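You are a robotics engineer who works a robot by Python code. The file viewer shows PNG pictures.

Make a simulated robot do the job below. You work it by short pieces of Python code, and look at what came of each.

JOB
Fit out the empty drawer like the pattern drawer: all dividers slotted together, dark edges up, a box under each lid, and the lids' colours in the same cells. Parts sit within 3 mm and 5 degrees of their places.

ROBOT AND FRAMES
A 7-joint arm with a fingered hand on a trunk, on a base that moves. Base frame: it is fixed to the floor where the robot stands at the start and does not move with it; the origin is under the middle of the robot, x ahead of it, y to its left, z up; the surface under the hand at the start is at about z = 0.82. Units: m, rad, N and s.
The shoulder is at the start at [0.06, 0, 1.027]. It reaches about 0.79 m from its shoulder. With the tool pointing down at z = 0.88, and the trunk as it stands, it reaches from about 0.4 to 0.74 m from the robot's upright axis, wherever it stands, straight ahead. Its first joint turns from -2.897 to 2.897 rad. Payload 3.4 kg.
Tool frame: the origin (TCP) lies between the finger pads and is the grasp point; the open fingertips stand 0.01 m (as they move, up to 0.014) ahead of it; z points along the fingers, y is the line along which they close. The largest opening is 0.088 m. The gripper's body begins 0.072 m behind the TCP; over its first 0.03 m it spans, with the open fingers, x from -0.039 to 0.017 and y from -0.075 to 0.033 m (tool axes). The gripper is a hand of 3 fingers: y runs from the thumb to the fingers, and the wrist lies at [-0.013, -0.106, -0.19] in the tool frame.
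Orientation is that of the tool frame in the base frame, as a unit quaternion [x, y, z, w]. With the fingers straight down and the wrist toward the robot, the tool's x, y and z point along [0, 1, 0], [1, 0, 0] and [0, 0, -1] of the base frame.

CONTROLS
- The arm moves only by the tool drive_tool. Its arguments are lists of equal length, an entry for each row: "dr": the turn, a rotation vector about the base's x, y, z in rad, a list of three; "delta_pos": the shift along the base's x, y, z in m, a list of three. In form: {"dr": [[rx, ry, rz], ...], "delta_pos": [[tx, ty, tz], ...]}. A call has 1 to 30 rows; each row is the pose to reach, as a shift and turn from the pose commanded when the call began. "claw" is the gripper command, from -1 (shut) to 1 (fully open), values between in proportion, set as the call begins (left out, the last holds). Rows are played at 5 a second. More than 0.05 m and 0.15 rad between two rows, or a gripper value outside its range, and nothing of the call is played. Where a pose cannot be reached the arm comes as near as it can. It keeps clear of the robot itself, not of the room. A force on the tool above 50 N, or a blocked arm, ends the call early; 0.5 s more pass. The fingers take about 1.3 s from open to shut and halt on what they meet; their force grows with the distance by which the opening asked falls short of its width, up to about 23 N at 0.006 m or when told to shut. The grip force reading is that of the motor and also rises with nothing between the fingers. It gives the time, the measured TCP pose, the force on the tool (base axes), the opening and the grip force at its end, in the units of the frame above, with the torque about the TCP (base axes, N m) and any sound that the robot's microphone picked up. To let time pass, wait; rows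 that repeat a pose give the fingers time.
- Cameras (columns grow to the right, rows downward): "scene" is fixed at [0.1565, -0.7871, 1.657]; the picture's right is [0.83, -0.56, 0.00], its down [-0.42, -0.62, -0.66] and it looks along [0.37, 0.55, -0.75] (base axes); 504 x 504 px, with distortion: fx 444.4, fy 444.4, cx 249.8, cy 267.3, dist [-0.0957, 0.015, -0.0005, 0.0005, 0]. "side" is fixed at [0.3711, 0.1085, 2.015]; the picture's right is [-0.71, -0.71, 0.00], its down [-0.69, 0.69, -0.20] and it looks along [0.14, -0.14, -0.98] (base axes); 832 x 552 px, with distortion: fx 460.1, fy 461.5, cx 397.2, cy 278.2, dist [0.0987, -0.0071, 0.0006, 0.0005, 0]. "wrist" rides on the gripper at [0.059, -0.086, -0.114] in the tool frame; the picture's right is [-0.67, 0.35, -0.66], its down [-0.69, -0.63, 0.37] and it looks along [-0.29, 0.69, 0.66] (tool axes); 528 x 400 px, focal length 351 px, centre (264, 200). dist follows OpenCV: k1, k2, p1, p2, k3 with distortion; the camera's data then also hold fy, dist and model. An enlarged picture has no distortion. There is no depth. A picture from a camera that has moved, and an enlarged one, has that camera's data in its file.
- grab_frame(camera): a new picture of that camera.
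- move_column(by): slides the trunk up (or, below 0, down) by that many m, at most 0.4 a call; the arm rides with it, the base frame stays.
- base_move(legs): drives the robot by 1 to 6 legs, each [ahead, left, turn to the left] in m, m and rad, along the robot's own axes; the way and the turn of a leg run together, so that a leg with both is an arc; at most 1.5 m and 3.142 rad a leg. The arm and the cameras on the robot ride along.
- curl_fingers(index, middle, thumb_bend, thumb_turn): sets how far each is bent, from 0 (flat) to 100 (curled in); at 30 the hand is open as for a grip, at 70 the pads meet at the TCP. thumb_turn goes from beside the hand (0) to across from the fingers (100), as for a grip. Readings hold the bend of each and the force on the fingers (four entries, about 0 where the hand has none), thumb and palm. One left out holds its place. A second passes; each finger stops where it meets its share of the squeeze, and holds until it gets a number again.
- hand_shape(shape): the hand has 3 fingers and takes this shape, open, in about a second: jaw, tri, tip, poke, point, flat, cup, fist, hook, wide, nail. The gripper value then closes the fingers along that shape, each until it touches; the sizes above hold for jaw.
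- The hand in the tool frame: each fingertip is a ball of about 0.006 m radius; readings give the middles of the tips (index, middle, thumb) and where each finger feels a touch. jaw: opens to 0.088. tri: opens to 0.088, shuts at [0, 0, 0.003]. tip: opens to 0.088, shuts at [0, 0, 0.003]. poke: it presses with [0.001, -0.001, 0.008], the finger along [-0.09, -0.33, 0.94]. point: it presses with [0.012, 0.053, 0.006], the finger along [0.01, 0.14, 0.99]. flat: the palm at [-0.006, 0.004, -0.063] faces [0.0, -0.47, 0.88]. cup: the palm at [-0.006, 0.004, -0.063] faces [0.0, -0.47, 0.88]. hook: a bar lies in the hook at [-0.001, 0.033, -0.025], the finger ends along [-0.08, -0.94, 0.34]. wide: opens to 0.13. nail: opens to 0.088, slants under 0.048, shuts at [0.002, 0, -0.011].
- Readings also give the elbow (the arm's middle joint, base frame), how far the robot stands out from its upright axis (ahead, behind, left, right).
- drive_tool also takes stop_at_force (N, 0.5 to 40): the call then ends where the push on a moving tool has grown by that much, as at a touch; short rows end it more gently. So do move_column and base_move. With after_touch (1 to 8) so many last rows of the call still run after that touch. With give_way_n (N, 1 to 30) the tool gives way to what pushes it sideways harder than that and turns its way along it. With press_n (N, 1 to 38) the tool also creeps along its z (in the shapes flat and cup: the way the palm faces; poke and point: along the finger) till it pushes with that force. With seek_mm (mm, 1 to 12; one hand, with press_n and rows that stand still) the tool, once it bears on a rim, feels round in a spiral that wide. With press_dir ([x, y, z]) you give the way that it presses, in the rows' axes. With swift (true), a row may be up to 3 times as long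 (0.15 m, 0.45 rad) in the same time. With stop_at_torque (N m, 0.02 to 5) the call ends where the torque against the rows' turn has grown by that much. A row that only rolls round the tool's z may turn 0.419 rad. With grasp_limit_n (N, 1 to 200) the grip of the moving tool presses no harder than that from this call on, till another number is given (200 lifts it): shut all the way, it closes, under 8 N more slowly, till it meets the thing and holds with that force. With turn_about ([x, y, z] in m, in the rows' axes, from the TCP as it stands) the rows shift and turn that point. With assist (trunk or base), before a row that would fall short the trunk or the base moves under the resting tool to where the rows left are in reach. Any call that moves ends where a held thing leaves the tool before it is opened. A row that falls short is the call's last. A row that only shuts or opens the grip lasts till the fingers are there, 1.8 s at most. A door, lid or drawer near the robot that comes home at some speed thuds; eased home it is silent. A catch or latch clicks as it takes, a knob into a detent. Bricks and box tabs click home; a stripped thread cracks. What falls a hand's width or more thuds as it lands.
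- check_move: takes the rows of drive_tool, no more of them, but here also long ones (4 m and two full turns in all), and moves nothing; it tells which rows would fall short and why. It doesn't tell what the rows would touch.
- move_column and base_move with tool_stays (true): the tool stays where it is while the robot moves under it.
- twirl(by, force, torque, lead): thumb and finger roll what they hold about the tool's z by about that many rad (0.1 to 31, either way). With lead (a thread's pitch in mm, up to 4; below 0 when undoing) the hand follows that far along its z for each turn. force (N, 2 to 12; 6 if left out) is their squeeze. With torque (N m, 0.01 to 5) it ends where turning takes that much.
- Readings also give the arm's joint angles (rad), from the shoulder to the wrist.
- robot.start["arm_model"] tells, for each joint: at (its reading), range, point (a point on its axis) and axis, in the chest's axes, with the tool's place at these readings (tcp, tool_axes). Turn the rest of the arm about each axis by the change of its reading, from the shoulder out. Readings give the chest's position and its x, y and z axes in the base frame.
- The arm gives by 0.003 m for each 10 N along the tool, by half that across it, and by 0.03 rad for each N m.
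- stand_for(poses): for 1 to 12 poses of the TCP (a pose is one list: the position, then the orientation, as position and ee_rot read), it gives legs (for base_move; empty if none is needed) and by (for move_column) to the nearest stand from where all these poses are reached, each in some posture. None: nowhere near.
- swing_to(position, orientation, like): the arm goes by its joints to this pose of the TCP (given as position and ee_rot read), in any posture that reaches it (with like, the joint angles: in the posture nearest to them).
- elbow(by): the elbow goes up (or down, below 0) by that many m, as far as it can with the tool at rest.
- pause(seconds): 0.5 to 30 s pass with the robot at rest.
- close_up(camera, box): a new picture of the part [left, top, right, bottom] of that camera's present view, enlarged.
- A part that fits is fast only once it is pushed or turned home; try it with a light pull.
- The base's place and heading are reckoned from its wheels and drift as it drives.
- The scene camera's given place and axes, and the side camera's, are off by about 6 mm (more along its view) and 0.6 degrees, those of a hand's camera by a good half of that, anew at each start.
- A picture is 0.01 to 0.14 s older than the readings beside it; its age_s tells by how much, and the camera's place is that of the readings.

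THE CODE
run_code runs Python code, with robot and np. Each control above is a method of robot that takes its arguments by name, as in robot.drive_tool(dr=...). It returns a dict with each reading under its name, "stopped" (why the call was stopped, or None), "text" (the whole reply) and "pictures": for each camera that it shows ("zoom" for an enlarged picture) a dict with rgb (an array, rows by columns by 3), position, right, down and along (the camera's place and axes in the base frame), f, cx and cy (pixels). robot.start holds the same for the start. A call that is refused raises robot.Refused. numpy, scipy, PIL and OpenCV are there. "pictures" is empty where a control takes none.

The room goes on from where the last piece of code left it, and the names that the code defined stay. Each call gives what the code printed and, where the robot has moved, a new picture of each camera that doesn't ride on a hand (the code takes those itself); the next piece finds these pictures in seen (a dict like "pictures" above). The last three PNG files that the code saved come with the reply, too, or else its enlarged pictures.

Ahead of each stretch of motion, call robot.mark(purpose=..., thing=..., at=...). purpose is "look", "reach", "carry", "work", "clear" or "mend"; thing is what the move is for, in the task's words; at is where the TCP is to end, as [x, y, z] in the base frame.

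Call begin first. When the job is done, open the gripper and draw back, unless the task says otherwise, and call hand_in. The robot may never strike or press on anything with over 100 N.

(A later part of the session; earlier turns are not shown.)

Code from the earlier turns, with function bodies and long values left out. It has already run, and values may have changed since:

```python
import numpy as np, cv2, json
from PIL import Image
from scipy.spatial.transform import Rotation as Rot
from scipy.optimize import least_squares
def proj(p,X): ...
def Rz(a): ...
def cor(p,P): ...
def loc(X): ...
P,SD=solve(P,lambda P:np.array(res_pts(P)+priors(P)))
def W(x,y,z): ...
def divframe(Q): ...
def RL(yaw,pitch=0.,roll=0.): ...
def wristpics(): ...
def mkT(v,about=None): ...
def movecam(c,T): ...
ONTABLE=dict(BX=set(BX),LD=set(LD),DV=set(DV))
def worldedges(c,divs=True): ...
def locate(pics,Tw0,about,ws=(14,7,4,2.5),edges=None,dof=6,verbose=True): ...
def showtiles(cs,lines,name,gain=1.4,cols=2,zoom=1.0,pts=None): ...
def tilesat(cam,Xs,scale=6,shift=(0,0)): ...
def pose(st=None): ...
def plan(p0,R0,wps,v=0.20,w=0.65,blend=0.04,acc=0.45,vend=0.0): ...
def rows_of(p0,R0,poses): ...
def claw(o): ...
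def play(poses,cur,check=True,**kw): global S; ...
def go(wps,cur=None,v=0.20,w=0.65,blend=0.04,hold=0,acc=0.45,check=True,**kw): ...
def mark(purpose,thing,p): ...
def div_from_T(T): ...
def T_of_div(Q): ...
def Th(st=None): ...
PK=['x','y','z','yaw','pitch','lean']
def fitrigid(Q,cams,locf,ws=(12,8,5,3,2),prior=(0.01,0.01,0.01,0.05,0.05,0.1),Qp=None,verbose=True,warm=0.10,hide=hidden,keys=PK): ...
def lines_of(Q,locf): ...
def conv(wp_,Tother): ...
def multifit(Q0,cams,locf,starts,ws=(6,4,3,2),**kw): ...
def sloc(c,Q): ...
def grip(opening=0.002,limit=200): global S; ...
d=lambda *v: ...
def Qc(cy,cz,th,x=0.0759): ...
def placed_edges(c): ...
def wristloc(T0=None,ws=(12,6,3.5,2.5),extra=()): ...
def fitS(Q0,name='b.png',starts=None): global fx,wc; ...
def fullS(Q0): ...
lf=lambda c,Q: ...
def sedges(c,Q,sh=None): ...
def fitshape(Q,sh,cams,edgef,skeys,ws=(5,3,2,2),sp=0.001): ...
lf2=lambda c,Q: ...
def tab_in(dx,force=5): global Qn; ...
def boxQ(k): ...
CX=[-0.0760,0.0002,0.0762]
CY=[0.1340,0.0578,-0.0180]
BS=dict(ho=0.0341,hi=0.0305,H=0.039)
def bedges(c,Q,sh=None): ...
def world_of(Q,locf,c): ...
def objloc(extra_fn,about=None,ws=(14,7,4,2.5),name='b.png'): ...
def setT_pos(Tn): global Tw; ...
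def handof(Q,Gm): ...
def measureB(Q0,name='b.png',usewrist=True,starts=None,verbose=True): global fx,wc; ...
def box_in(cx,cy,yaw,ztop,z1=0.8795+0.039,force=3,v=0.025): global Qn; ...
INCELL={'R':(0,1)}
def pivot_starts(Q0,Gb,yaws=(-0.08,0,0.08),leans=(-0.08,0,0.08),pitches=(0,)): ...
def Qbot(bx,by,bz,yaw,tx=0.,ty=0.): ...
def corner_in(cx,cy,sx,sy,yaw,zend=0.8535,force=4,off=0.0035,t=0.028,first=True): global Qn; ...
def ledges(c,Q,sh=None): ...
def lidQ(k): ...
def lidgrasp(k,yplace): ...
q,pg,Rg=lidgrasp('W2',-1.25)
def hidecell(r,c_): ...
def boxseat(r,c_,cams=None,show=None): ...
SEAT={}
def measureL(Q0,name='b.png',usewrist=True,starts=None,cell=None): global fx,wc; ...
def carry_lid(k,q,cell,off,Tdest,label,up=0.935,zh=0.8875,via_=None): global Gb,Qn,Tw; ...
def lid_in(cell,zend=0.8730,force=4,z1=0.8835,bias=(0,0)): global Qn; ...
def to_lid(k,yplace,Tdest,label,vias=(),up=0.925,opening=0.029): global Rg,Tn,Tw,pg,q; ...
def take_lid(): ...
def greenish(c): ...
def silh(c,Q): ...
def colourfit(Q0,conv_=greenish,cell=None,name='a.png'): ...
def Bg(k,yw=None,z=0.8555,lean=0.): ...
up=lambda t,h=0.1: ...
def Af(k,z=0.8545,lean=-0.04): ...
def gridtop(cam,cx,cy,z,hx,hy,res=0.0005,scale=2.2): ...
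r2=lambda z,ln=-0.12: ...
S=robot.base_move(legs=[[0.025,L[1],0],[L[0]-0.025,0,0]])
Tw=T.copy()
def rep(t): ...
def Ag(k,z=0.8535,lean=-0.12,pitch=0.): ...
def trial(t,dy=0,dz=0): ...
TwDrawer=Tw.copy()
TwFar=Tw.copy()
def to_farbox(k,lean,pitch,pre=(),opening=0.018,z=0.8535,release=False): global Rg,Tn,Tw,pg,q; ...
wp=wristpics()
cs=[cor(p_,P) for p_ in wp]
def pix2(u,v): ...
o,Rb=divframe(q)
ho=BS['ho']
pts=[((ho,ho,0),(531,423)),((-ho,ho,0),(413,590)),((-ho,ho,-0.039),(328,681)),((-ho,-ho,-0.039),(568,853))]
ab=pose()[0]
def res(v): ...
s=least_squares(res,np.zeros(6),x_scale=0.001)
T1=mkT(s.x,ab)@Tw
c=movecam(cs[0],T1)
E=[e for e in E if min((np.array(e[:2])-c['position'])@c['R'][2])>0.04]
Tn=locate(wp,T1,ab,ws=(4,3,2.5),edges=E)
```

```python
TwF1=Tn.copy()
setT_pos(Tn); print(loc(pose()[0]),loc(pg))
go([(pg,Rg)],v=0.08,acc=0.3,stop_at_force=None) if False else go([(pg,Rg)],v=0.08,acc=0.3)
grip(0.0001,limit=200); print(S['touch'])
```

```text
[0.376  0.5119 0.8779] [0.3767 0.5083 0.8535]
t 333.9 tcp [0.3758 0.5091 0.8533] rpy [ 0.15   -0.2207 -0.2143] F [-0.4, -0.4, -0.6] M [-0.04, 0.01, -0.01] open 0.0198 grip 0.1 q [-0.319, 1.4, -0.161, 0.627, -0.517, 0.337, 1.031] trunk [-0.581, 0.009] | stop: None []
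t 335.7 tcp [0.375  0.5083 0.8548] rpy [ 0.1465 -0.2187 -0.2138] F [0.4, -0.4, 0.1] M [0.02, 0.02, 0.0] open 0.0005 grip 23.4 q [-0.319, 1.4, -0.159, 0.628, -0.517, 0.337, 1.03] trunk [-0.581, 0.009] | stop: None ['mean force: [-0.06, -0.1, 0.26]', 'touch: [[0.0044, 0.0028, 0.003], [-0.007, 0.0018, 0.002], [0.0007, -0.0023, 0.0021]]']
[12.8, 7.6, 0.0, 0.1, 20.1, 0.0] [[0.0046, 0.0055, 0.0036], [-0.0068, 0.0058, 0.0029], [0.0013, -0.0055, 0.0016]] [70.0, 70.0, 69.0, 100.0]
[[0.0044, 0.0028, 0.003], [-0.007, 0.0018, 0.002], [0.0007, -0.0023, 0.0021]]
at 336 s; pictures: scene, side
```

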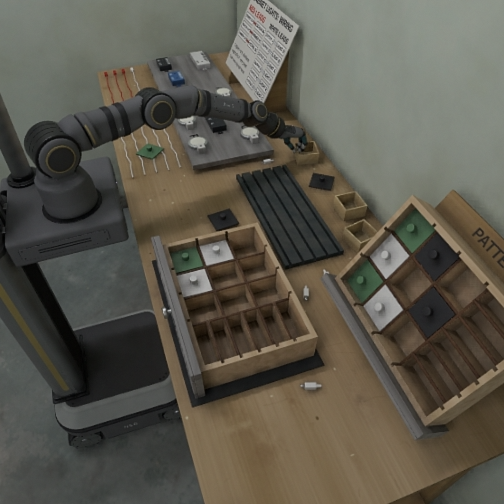

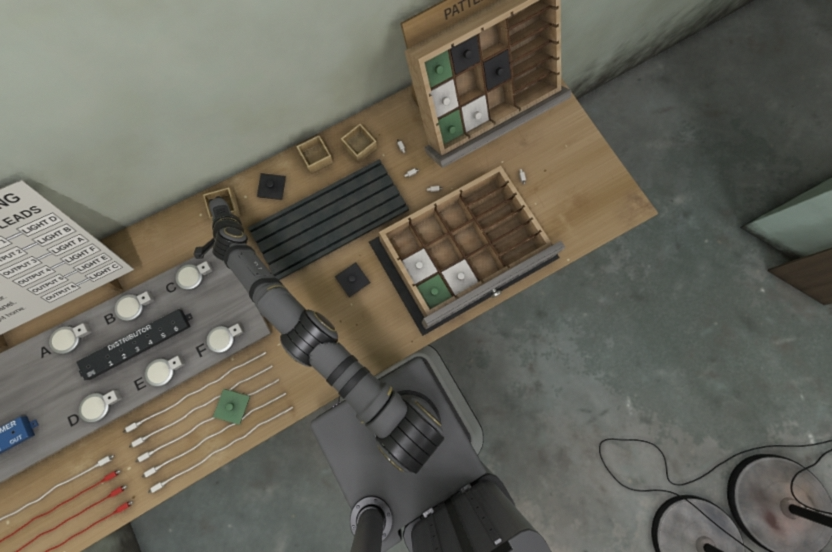

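```python
wp=wristpics(); wc=[{**movecam(cor(p_,P),Tw),'ws':2.0,'sg':2.0} for p_ in wp]
X=divframe(q)[0]; fx=tilesat('scene',[X])+tilesat('side',[X])
Gb=np.linalg.inv(Th())@T_of_div(q)
Qn=multifit(q,wc,bedges,pivot_starts(q,Gb,yaws=(-0.05,0,0.05),leans=(-0.15,-0.08,0,0.08,0.15)),ws=(6,4,2.5),prior=(0.005,0.005,0.004,0.06,0.06,0.1))
Qn=fitrigid(Qn,wc,bedges,ws=(2,),Qp=q,prior=(0.005,0.005,0.004,0.1,0.1,0.1))
print(q,'\n',{k:round(float(v),4) for k,v in Qn.items()})
showtiles(wc,lambda c:lines_of(Qn,bedges)(c),'b.png',gain=1.6,zoom=1.2)
```

```text
scores [151, 151, 151, 151, 151, 151, 151, 150, 150, 150, 150, 150, 150, 133, 132]
fit wrist:16/0.22 wrist:5/0.70 wrist:27/0.18 wrist:16/0.06 sd [ 0.37  0.24  0.41 11.05 11.35  5.7 ]
{'x': np.float64(0.40793209822427), 'y': np.float64(0.5000006048452169), 'z': np.float64(0.8590675710316324), 'yaw': np.float64(-0.21319636904066375), 'pitch': 0, 'lean': 0} 
 {'x': 0.407, 'y': 0.5009, 'z': 0.8583, 'yaw': -0.2097, 'pitch': 0.0028, 'lean': -0.0147}
at 336 s; pictures: b.png
```

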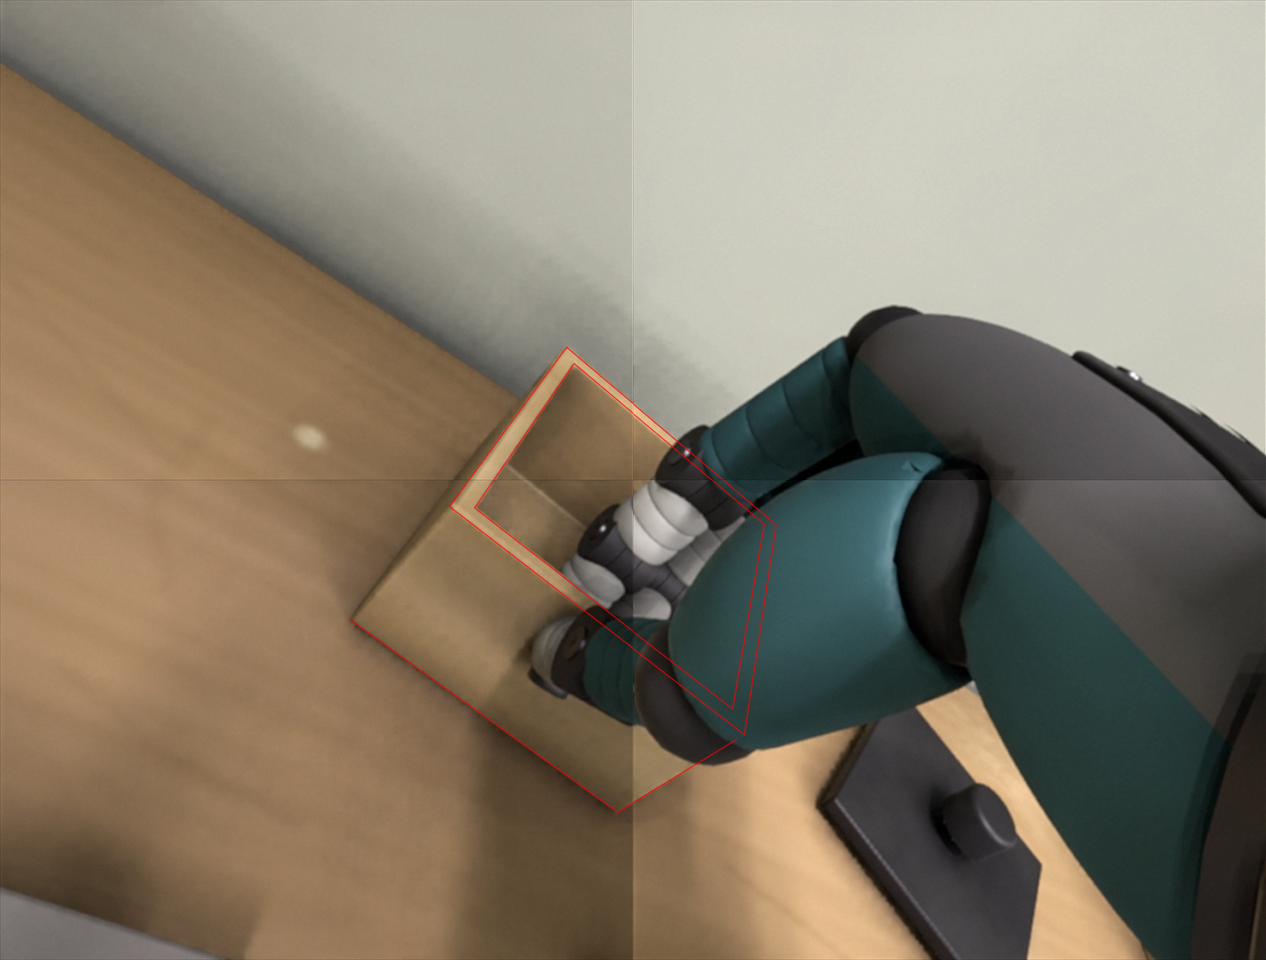

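```python
def carry_box(k,Qnow,Qh,up=0.957,via_=None,back=0.03):
    global Gb,Tw,Qn
    Gb=np.linalg.inv(Th())@T_of_div(Qnow); ONTABLE['BX'].discard(k)
    tgt=conv(handof(Qh,Gb),TwDrawer); p,R=pose()
    wps=[(np.r_[p[:2],up]+d(-0.012,0,0),R)]+(via_ or [])+[(np.r_[tgt[0][:2],up],tgt[1]),tgt]
    ps=plan(p,R,wps,blend=[0.05]*(len(wps)-2)+[0.012],v=0.2); ps+=[ps[-1]]*2
    print('target',loc(tgt[0]).round(4),len(ps),robot.check_move(**rows_of(p,R,ps[:30]))['text'][:200])
    return ps,(p,R),tgt
Qh=Qbot(CX[2]-0.007,CY[0]-0.007,0.908,0.)
ps,cur,tgt=carry_box('F1',Qn,Qh)
mark('carry','box',tgt[0]+d(0.007,0.007,-0.055))
play(ps,cur); Tw=TwDrawer.copy(); print(S['finger forces'],S['touch'])
Q0=div_from_T(Th()@Gb); print({k:round(float(v),4) for k,v in Q0.items()})
Qn=measureB(Q0,starts=pivot_starts(Q0,Gb,yaws=(-0.06,0,0.06),leans=(-0.16,-0.08,0,0.08,0.16)))
```

```text
target [0.0343 0.131  0.9406] 20 every row is in reach
fingertips at the last pose, as now bent (base frame): [[0.552, -0.137, 0.941], [0.55, -0.148, 0.939], [0.542, -0.138, 0.939]]
t 340.7 tcp [0.0359 0.1308 0.9384] rpy [ 0.1521 -0.2078 -0.0019] F [0.2, -0.1, -1.2] M [0.01, 0.02, 0.01] open 0.0001 grip 23.1 q [0.684, 0.384, -0.239, 2.157, -1.614, -0.803, 1.031] trunk [-0.581, 0.009] | stop: None ['mean force: [0.1, -0.15, -0.21]', 'touch: [[0.005, 0.003, 0.003], [-0.0099, 0.0007, 0.0031], [0.0006, -0.0013, 0.0024]]']
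[14.5, 6.9, 0.0, 0.1, 21.4, 0.1] [[0.005, 0.003, 0.003], [-0.0099, 0.0007, 0.0031], [0.0006, -0.0013, 0.0024]]
{'x': 0.0708, 'y': 0.1269, 'z': 0.9448, 'pitch': 0.0084, 'lean': -0.0038, 'yaw': 0.0033}
locate n 128 med 0.27 inl 0.84 d mm/mrad [-1.4  -1.57 -0.62 -1.38 11.04  0.45]
scores [638, 638, 638, 638, 638, 594, 566, 553, 490, 487, 461, 450, 450, 416, 378]
fit scene:88/0.31 side:68/0.20 wrist:5/1.52 wrist:5/1.75 wrist:27/1.19 wrist:1/0.27 sd [0.09 0.08 0.15 3.04 3.56 4.51]
{'x': 0.0693, 'y': 0.1254, 'z': 0.9465, 'pitch': 0.0108, 'lean': 0.0087, 'yaw': -0.0451} 
bottom x 0.0334 0.1046 y 0.0902 0.1614 z 0.9068 0.9082 centre [0.069  0.1258 0.9075]
at 341 s; pictures: scene, side, b.png
```

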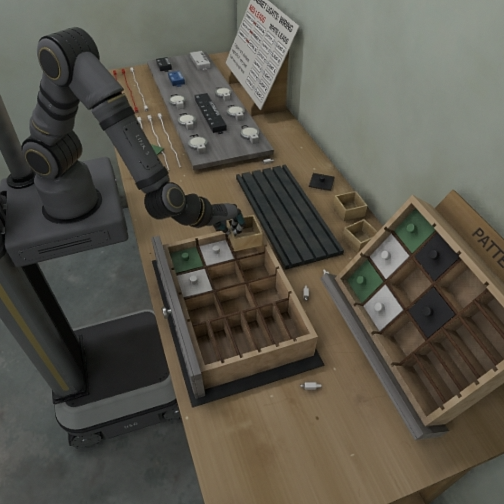

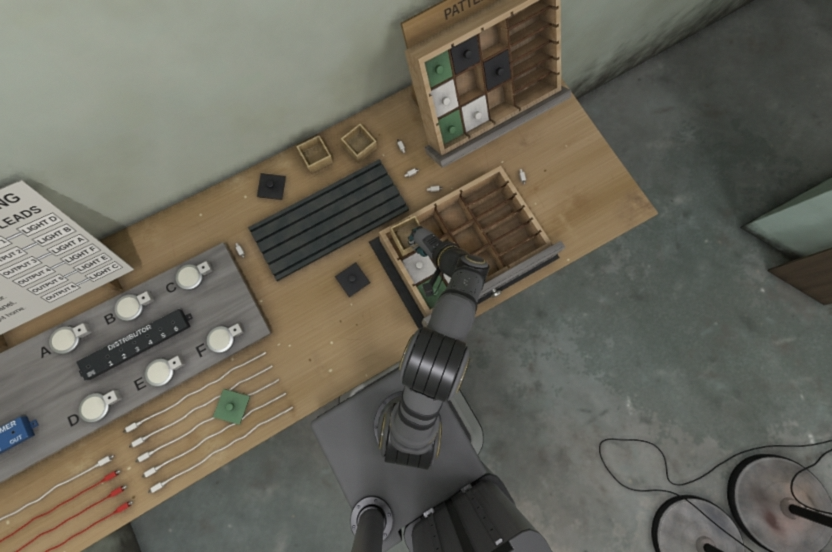

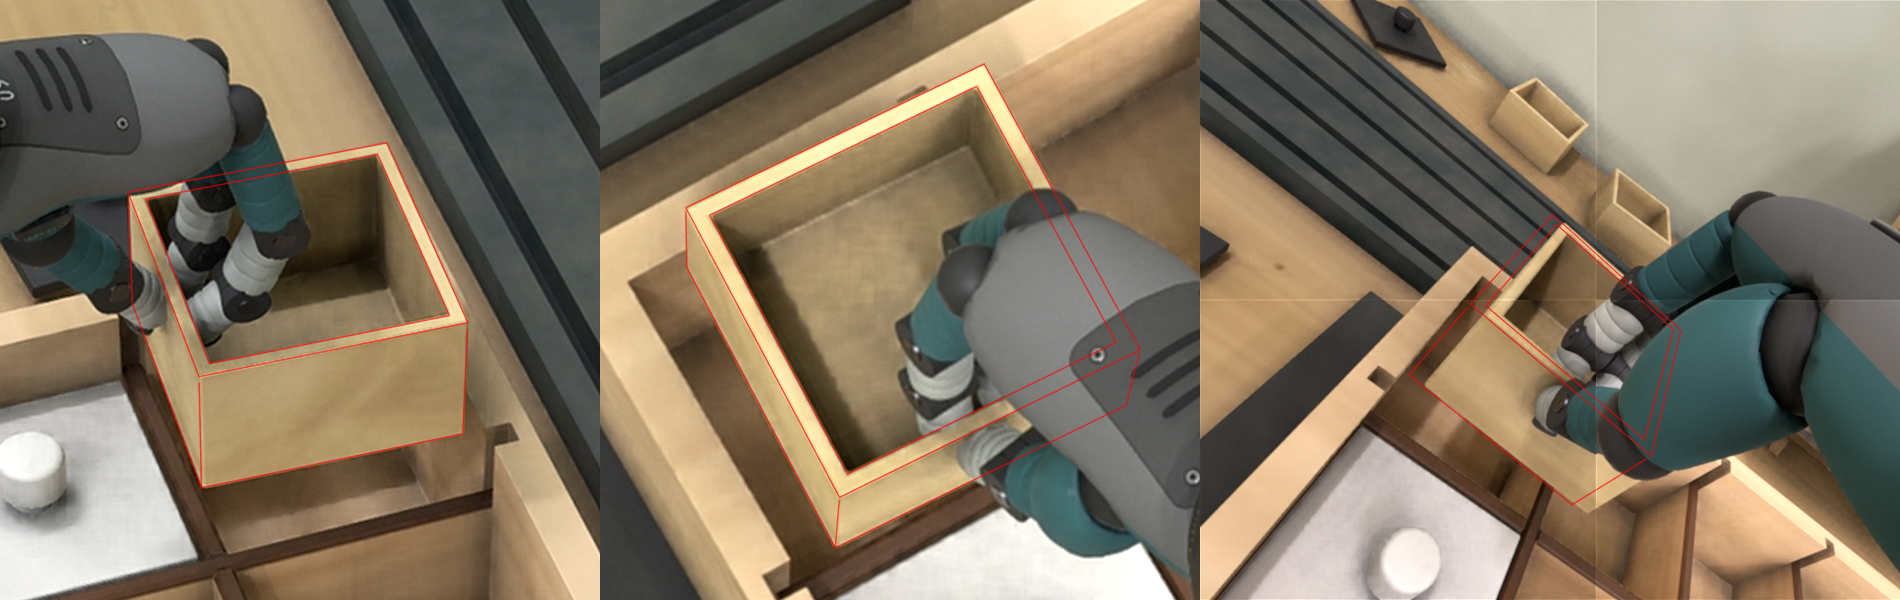

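```python
Qn2=fitrigid(Qn,fx,bedges,ws=(3,2),prior=(0.005,0.005,0.004,0.1,0.1,0.1)); print({k:round(float(v),4) for k,v in Qn2.items()})
T,wc_,E=wristloc(); 
print('shift at TCP local',(loc(T[:3,:3]@np.array(S['position'])+T[:3,3])-loc(pose()[0]))*1000)
wp=wristpics(); c=movecam(cor(wp[0],P),T)
E2=E+world_of(Qn2,bedges,c)
T2=locate(wp,T,pose()[0],ws=(10,6,3.5,2.5),edges=E2)
print('shift at TCP local',(loc(T2[:3,:3]@np.array(S['position'])+T2[:3,3])-loc(pose()[0]))*1000)
showtiles([movecam(cor(p_,P),T2) for p_ in wp],[e[:2] for e in E2],'b.png',gain=1.6,zoom=1.2)
```

```text
fit scene:87/0.27 side:67/0.17 sd [0.09 0.09 0.15 3.19 3.77 4.39]
{'x': 0.0692, 'y': 0.1254, 'z': 0.9463, 'pitch': 0.0093, 'lean': 0.0064, 'yaw': -0.0451}
locate n 128 med 0.27 inl 0.8 d mm/mrad [-1.4  -1.56 -0.6  -1.36 11.24  0.45]
shift at TCP local [-0.937  -1.8686 -0.5986]
locate n 170 med 0.4 inl 0.74 d mm/mrad [ -0.    -0.55  -1.56  -4.61 -12.06  -1.21]
shift at TCP local [-0.7872 -2.4002 -2.1699]
at 341 s; pictures: b.png
```

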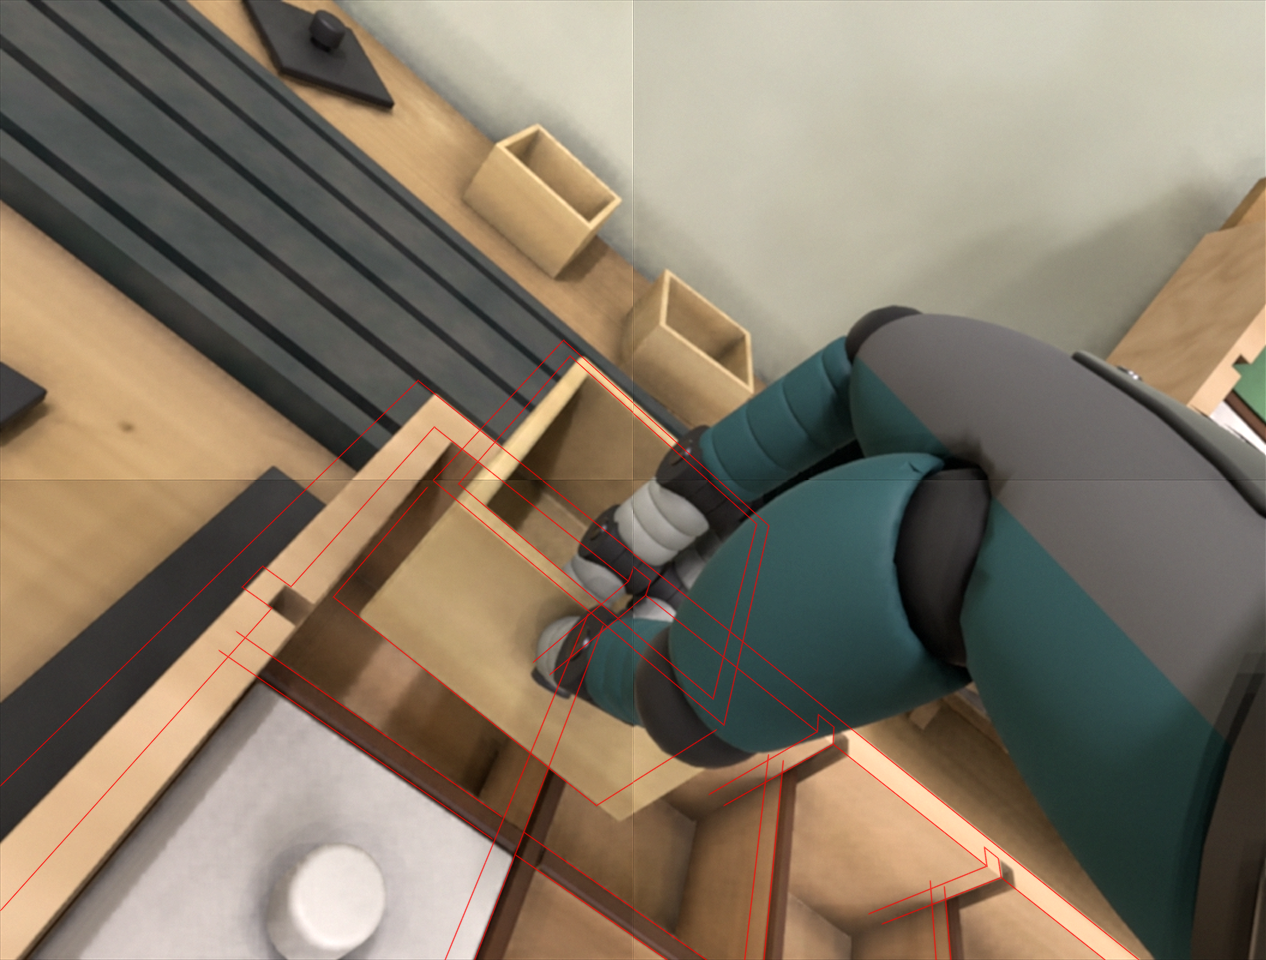

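```python
def shiftT(T,dx=0,dy=0,dz=0):
    T=T.copy(); T[:3,3]+=d(dx,dy,dz); return T
def tcpshift(T): return ((loc(T[:3,:3]@np.array(S['position'])+T[:3,3])-loc(pose()[0]))*1000).round(2)
T2=locate(wp,shiftT(Tw,-0.001,0.0035,-0.001),pose()[0],ws=(8,5,3.5,2.5),edges=E2)
print('shift at TCP local',tcpshift(T2),Rot.from_matrix(T2[:3,:3]@Tw[:3,:3].T).as_rotvec()*1000)
showtiles([movecam(cor(p_,P),T2) for p_ in wp],[e[:2] for e in E2],'b.png',gain=1.6,zoom=1.2)
```

```text
locate n 237 med 0.32 inl 0.8 d mm/mrad [ 0.37 -0.11 -0.99 -2.9   2.34  2.25]
shift at TCP local [-0.62  3.48 -2.  ] [-2.898   2.3394  2.2508]
at 341 s; pictures: b.png
```

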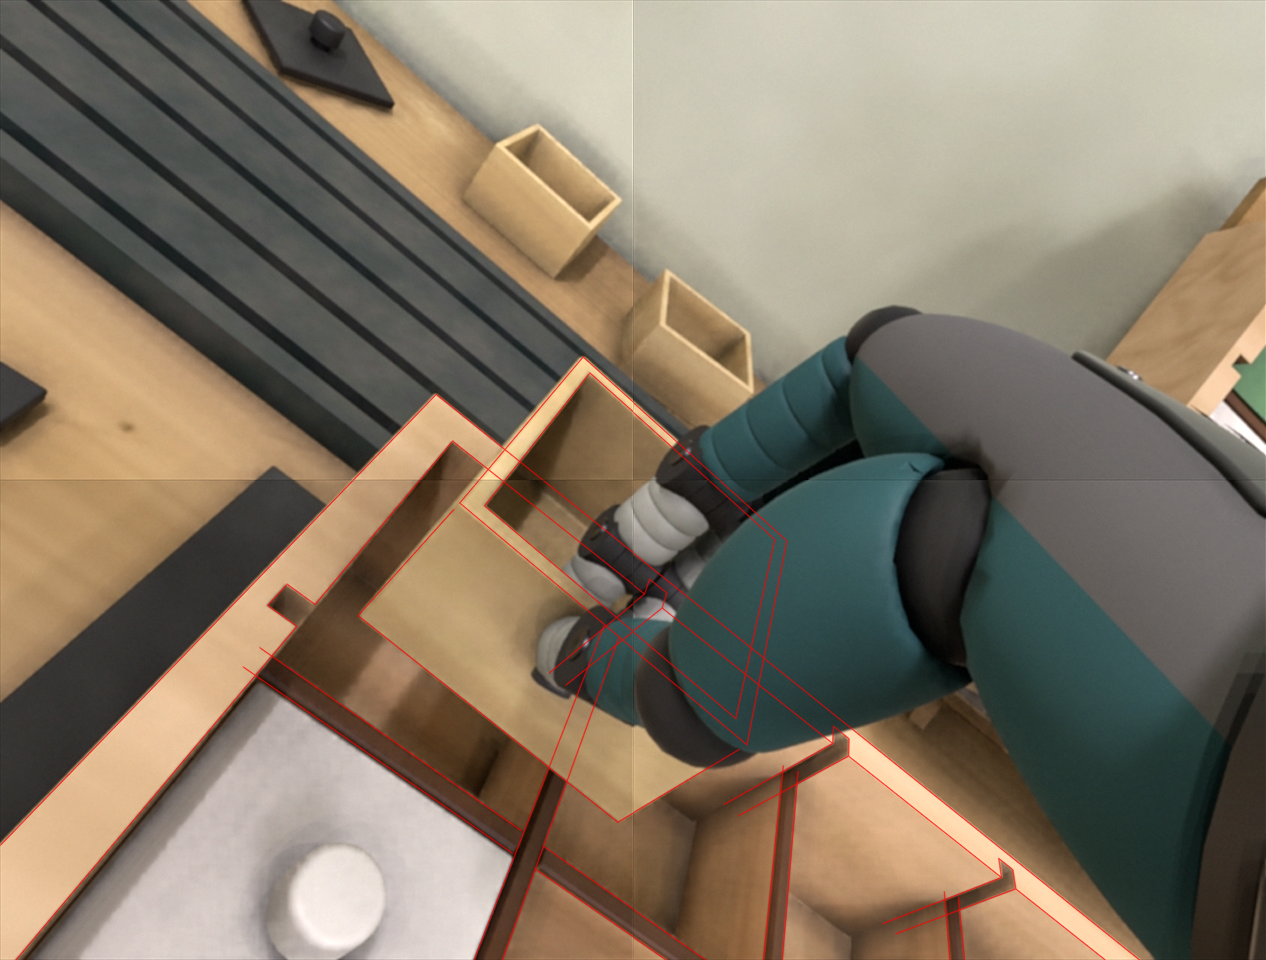

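```python
Tw=T2.copy(); TwDrawer=T2.copy(); TwFar=TwF1.copy(); Qn=Qn2; print(loc(pose()[0]))
corner_in(CX[2],CY[0],1,1,0.,zend=0.8550)
```

```text
[0.0373 0.1309 0.9396]
t 344.8 tcp [0.044  0.1376 0.8882] rpy [ 0.1458 -0.2235  0.0445] F [-2.5, 0.8, 0.4] M [0.0, 0.06, -0.01] open 0.0 grip 22.9 q [0.674, 0.574, -0.229, 2.124, -1.44, -0.852, 0.806] trunk [-0.581, 0.009] | stop: None ['touch: [[0.0048, 0.002, 0.0023], [-0.0087, 0.0009, 0.0024], [-0.001, -0.0021, 0.0016]]']
locate n 145 med 0.31 inl 0.92 d mm/mrad [ 0.72 -2.57  0.71 -2.36 -3.28 -0.93]
scores [587, 587, 586, 586, 586, 586, 586, 586, 586, 550]
fit scene:76/0.24 side:38/0.11 wrist:7/0.25 wrist:6/0.64 wrist:12/0.27 wrist:18/0.22 sd [0.08 0.09 0.15 2.62 4.74 4.33]
{'x': 0.0759, 'y': 0.1338, 'z': 0.8944, 'pitch': -0.017, 'lean': -0.0266, 'yaw': -0.0006} 
bottom x 0.0428 0.111 y 0.099 0.1672 z 0.8539 0.8569 centre [0.0769 0.1331 0.8554]
at 345 s; pictures: scene, side, b.png
```

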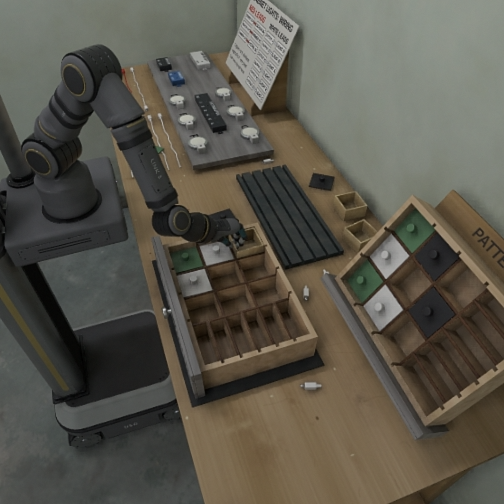

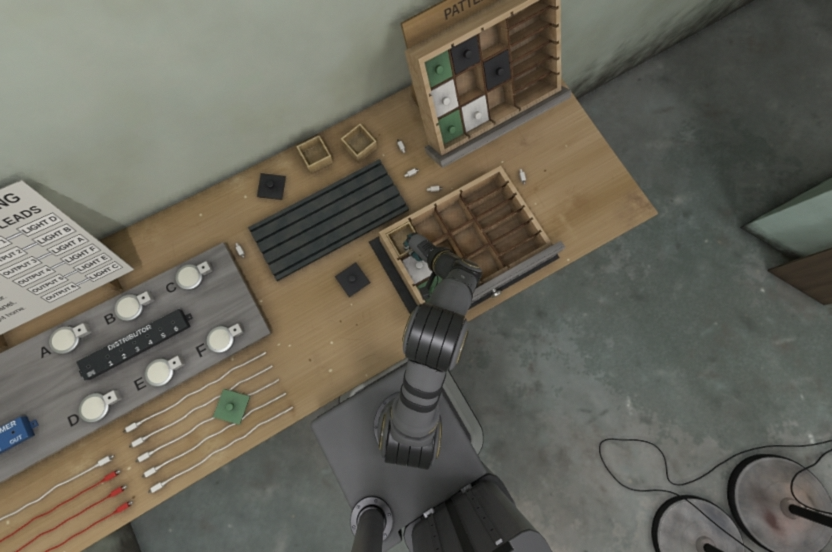

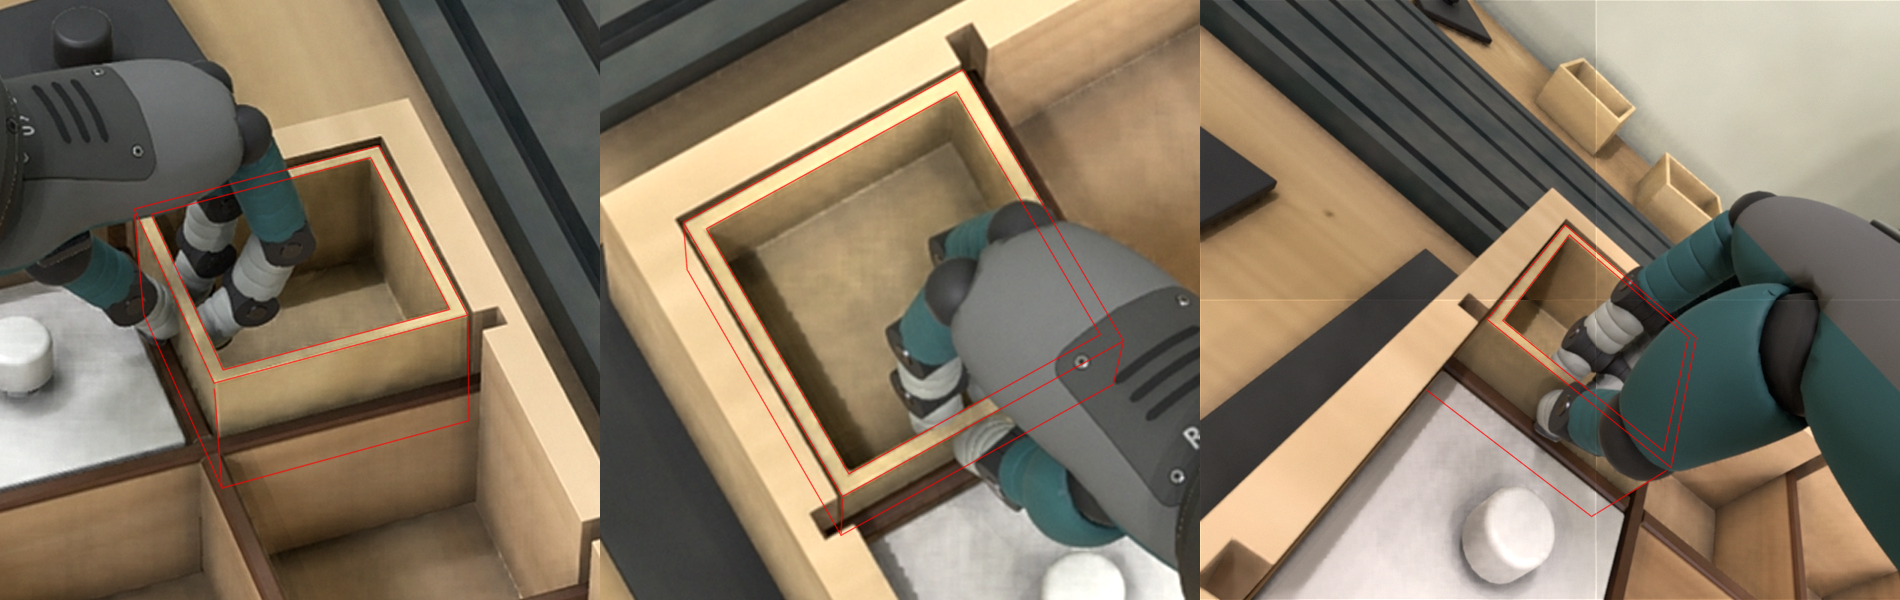

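```python
INCELL['F1']=(2,0)
def to_farbox(k,lean,pitch,pre=(),opening=0.018,z=0.8535,release=False):
    global q,pg,Rg,Tn,Tw
    q=boxQ(k); pg,Rg=Ag(k,z=z,lean=lean,pitch=pitch); pg=pg+0.0015*RL(q['yaw'])[:,0]
    tgt=conv((pg+[0,0,0.028],Rg),TwFar); p,R=pose()
    wps=list(pre)+[(tgt[0]+W(-0.05,0,0.05)-W(0,0,0),tgt[1]),tgt]
    ps=[(p,R)]*(2 if release else 0)+plan(p,R,wps,blend=[0.018]*len(pre)+[0.045])
    c=robot.check_move(**rows_of(p,R,ps[:30]))['text']; print(len(ps),c[:120])
    if not c.startswith('every'): return
    mark('reach','box',tgt[0]-[0,0,0.028])
    play(ps+[ps[-1]],(p,R),claw=claw(opening))
    Tw=TwFar.copy(); Tn=objloc(lambda c:[e for e in world_of(q,bedges,c) if min(e[0][2],e[1][2])<0.85],ws=(9,5,3.5,2.5)); print(tcpshift(Tn))
p,R=pose(); l=loc(p)
to_farbox('F2',-0.25,0.,pre=[(W(l[0],l[1],0.935),R)],opening=0.016,release=True)
SEAT[(2,0)],im=boxseat(2,0); Image.fromarray(im).save('a.png')
```

```text
16 every row is in reach
fingertips at the last pose, as now bent (base frame): [[0.913, -0.142, 0.879], [0.91, -0.155, 0.8
t 350.1 tcp [0.3879 0.2221 0.8783] rpy [ 0.0066 -0.2463 -0.0027] F [-0.4, 0.8, 0.7] M [0.0, -0.03, 0.0] open 0.0169 grip 0.0 q [0.136, 1.461, -0.485, 0.48, -1.983, -0.485, 2.321] trunk [-0.581, 0.009] | stop: None []
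locate n 129 med 0.34 inl 0.85 d mm/mrad [ 2.98 -0.95 -1.07  4.1  -1.81  7.03]
[ 3.12 -0.13 -1.07]
fit scene:17/0.23 side:22/0.22 sd [0.15 0.16 0.26 6.97]
(2, 0) off centre mm -0.27 -0.2 z 0.8708 yaw 0.0044
at 350 s; pictures: scene, side, b.png, a.png
```

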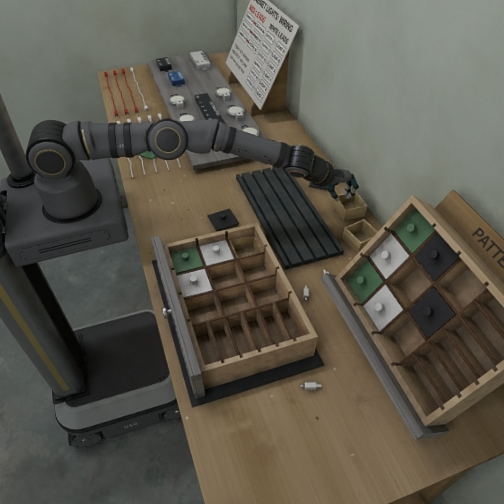

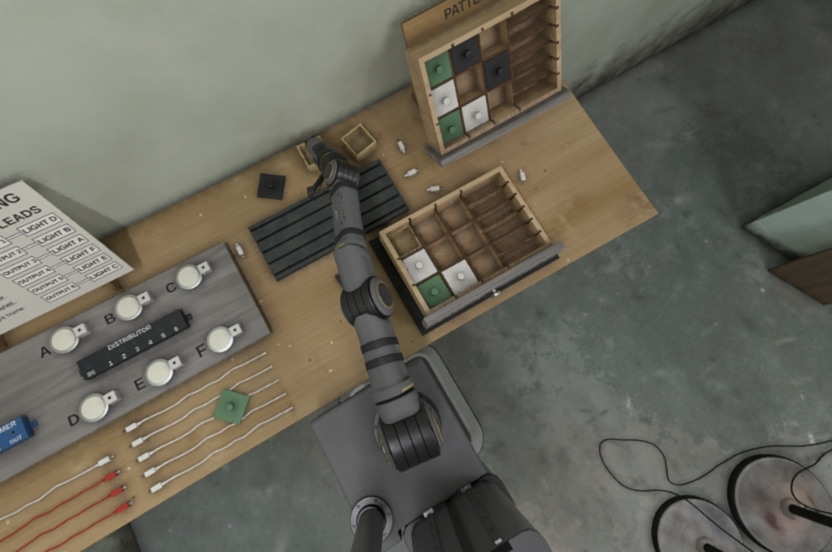

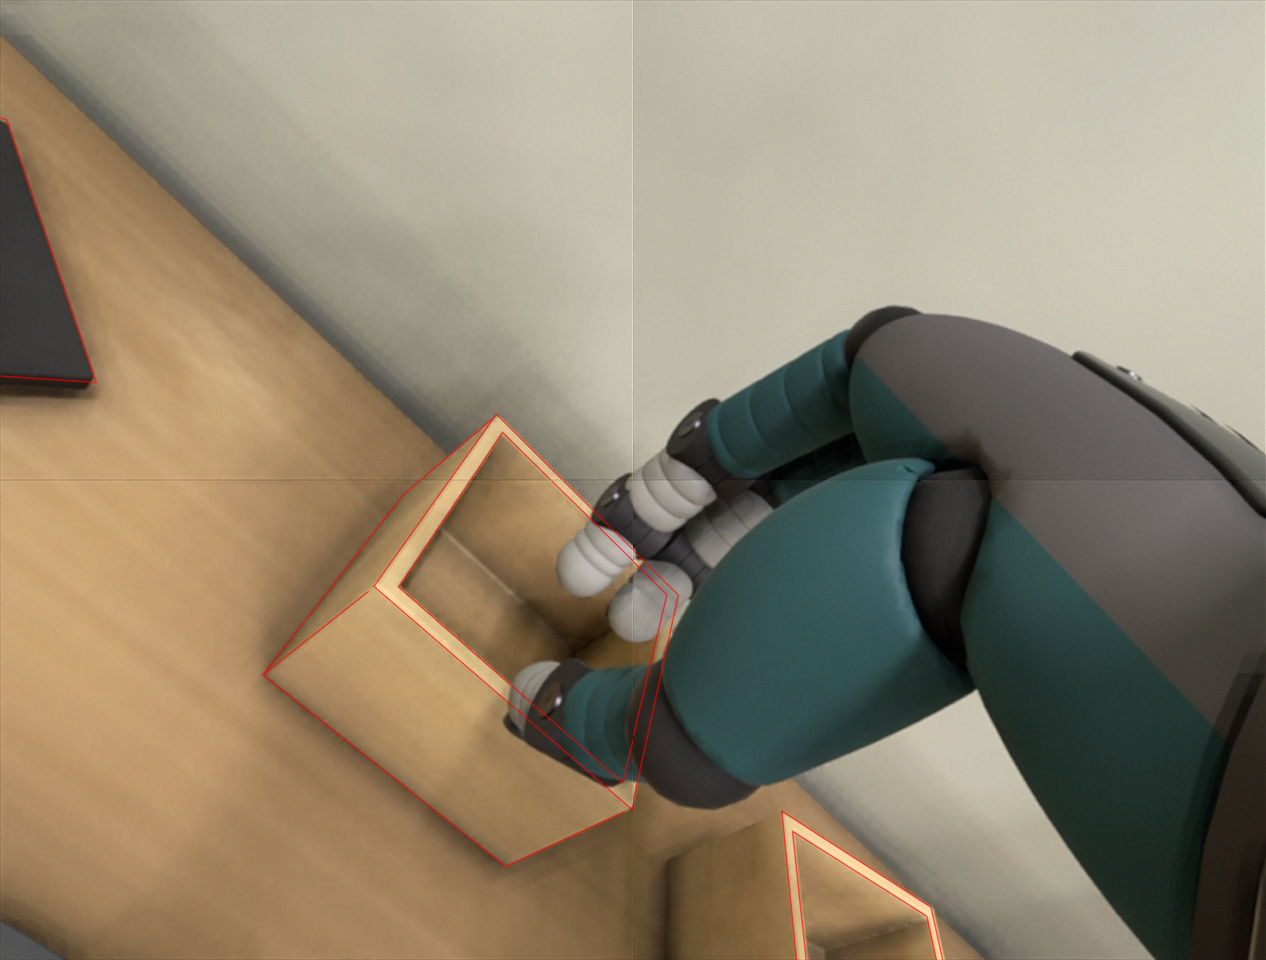

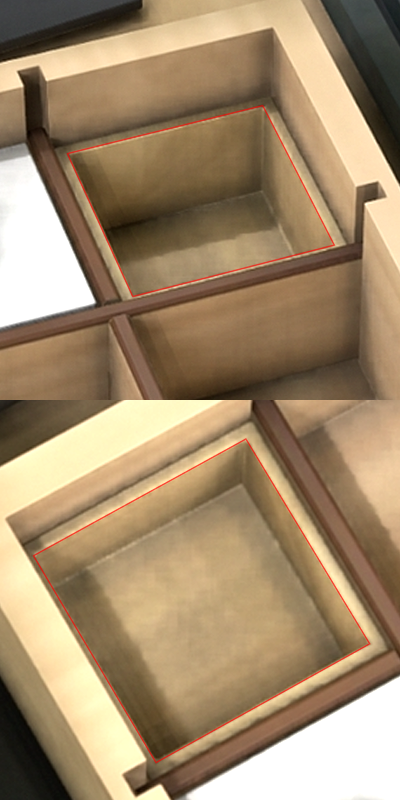

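```python
TwF2=Tn.copy(); setT_pos(Tn); print(loc(pose()[0]),loc(pg))
go([(pg+[0,0,0.014],Rg),(pg,Rg)],v=0.08,acc=0.3,blend=0.008)
grip(0.0001,limit=200); print(S['touch'])
def inhand():
    global wp,wc,Gb,Qn
    wp=wristpics(); wc=[{**movecam(cor(p_,P),Tw),'ws':2.0,'sg':2.0} for p_ in wp]
    Gb=np.linalg.inv(Th())@T_of_div(q)
    Qn=multifit(q,wc,bedges,pivot_starts(q,Gb,yaws=(-0.05,0,0.05),leans=(-0.15,-0.08,0,0.08,0.15)),ws=(6,4,2.5),prior=(0.005,0.005,0.004,0.06,0.06,0.1))
    Qn=fitrigid(Qn,wc,bedges,ws=(2,),Qp=q,prior=(0.005,0.005,0.004,0.1,0.1,0.1))
    print({k:round(float(v),4) for k,v in q.items()},'\n',{k:round(float(v),4) for k,v in Qn.items()})
    showtiles(wc,lambda c:lines_of(Qn,bedges)(c),'b.png',gain=1.6,zoom=1.0)
inhand()
```

```text
[0.3885 0.2213 0.8792] [0.3847 0.2211 0.8535]
t 351.3 tcp [0.3834 0.2218 0.8538] rpy [ 0.0014 -0.2473 -0.0085] F [0.5, 0.0, 0.0] M [-0.01, 0.02, 0.0] open 0.0169 grip 0.0 q [0.145, 1.501, -0.45, 0.485, -1.946, -0.445, 2.253] trunk [-0.581, 0.009] | stop: None []
t 352.8 tcp [0.3834 0.2217 0.8538] rpy [ 0.0014 -0.2473 -0.0085] F [0.4, 0.0, 0.1] M [-0.01, 0.01, 0.02] open 0.0 grip 22.9 q [0.145, 1.501, -0.45, 0.485, -1.946, -0.445, 2.253] trunk [-0.581, 0.009] | stop: None ['mean force: [-0.02, -0.02, 0.25]', 'touch: [[0.005, -0.0017, 0.0026], [-0.0115, 0.0021, 0.0018], [-0.0005, -0.0044, 0.0022]]']
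[13.8, 7.0, 0.0, 0.0, 20.8, 0.0] [[0.0051, 0.0007, 0.0026], [-0.0104, 0.0052, 0.0034], [-0.0011, -0.0085, 0.0021]] [70.0, 70.0, 68.0, 100.0]
[[0.005, -0.0017, 0.0026], [-0.0115, 0.0021, 0.0018], [-0.0005, -0.0044, 0.0022]]
scores [99, 98, 91, 87, 85, 83, 83, 83, 82, 81, 78, 77, 74, 59, 53]
fit wrist:19/0.76 wrist:7/0.59 wrist:22/0.38 wrist:1/0.12 sd [0.66 0.32 0.59 6.68 9.77 9.96]
{'x': 0.417, 'y': 0.2193, 'z': 0.859, 'yaw': -0.0095, 'pitch': 0.0, 'lean': 0.0} 
 {'x': 0.4151, 'y': 0.2223, 'z': 0.8621, 'yaw': 0.0152, 'pitch': -0.0547, 'lean': -0.0157}
at 353 s; pictures: scene, side, b.png
```

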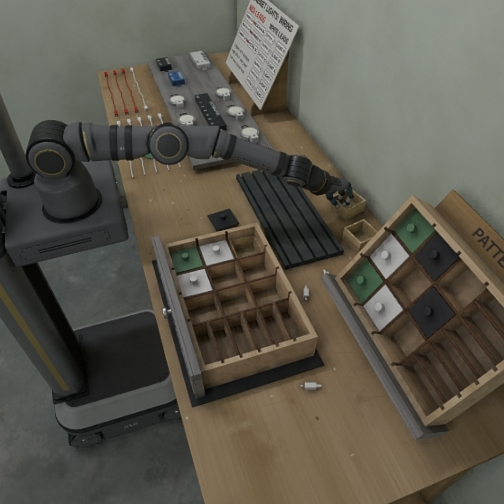

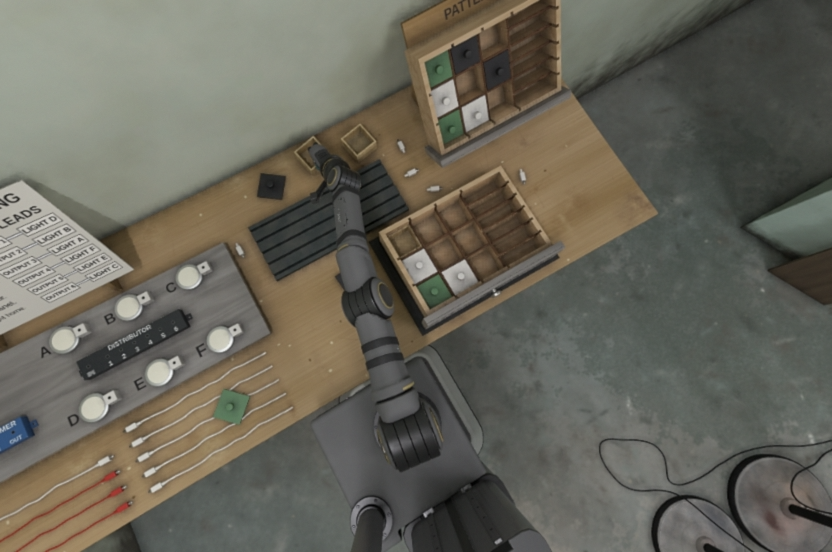

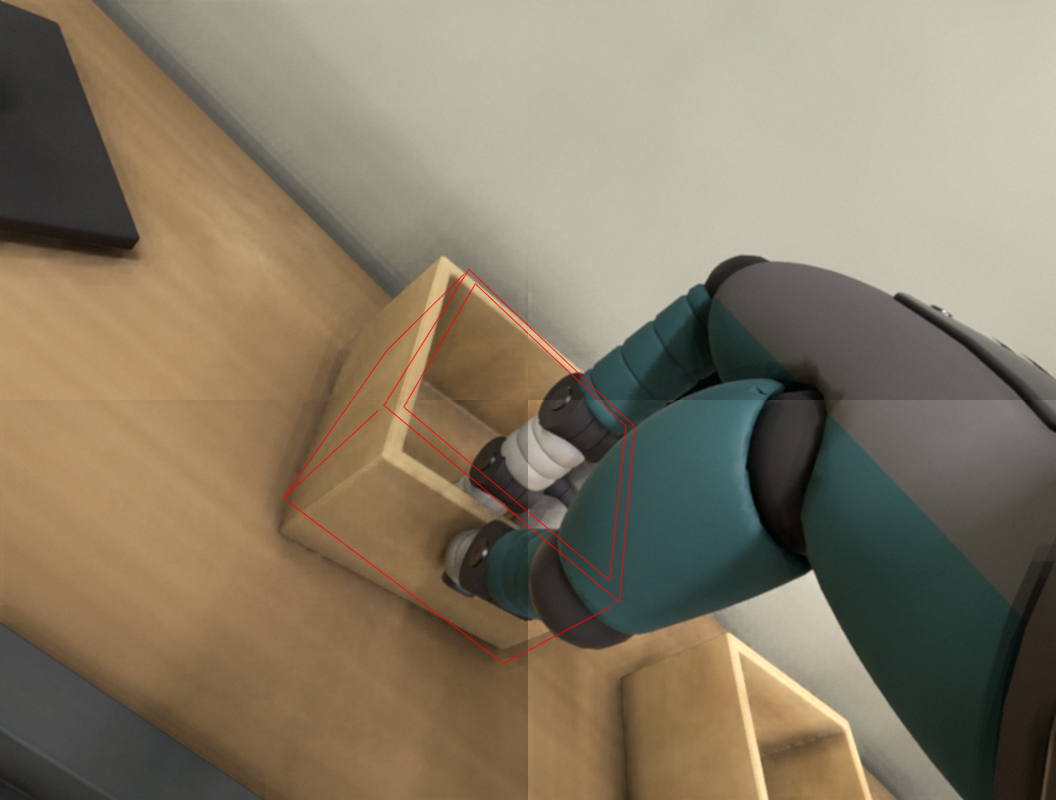

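```python
X=divframe(q)[0]; fx=tilesat('scene',[X])+tilesat('side',[X])
Gb=np.linalg.inv(Th())@T_of_div(q)
st=[]
for a in (0.15,0.2,0.25,0.3,0.35):
    for b in (-0.08,0,0.08):
        T=T_of_div(q); Rr=np.eye(4); Rr[:3,:3]=Rz(a)@Rot.from_rotvec(d(0,b,0)).as_matrix(); pv=pose()[0]; Rr[:3,3]=pv-Rr[:3,:3]@pv+d(-0.002,0,0)
        Z=div_from_T(Rr@T); st.append({k:Z[k]-q[k] for k in PK})
Qn=multifit(q,wc,bedges,st,ws=(6,4,2.5),prior=(0.02,0.02,0.004,0.5,0.1,0.1))
Qn=fitrigid(Qn,wc,bedges,ws=(2,),prior=(0.005,0.005,0.004,0.1,0.1,0.1))
print({k:round(float(v),4) for k,v in Qn.items()},PK)
showtiles(wc,lambda c:lines_of(Qn,bedges)(c),'b.png',gain=1.6,zoom=1.0)
showtiles(fx,lambda c:lines_of(Qn,bedges)(c),'a.png',gain=1.6,zoom=1.0)
```

```text
scores [183, 180, 180, 180, 180, 174, 155, 154, 153, 139, 138, 124, 112, 97, 95]
fit wrist:46/0.11 wrist:7/0.38 wrist:56/0.05 wrist:6/0.75 sd [0.34 0.13 0.34 1.94 5.   6.72]
{'x': 0.4118, 'y': 0.2247, 'z': 0.8614, 'yaw': 0.2157, 'pitch': -0.0199, 'lean': -0.0773} ['x', 'y', 'z', 'yaw', 'pitch', 'lean']
at 353 s; pictures: b.png, a.png
```

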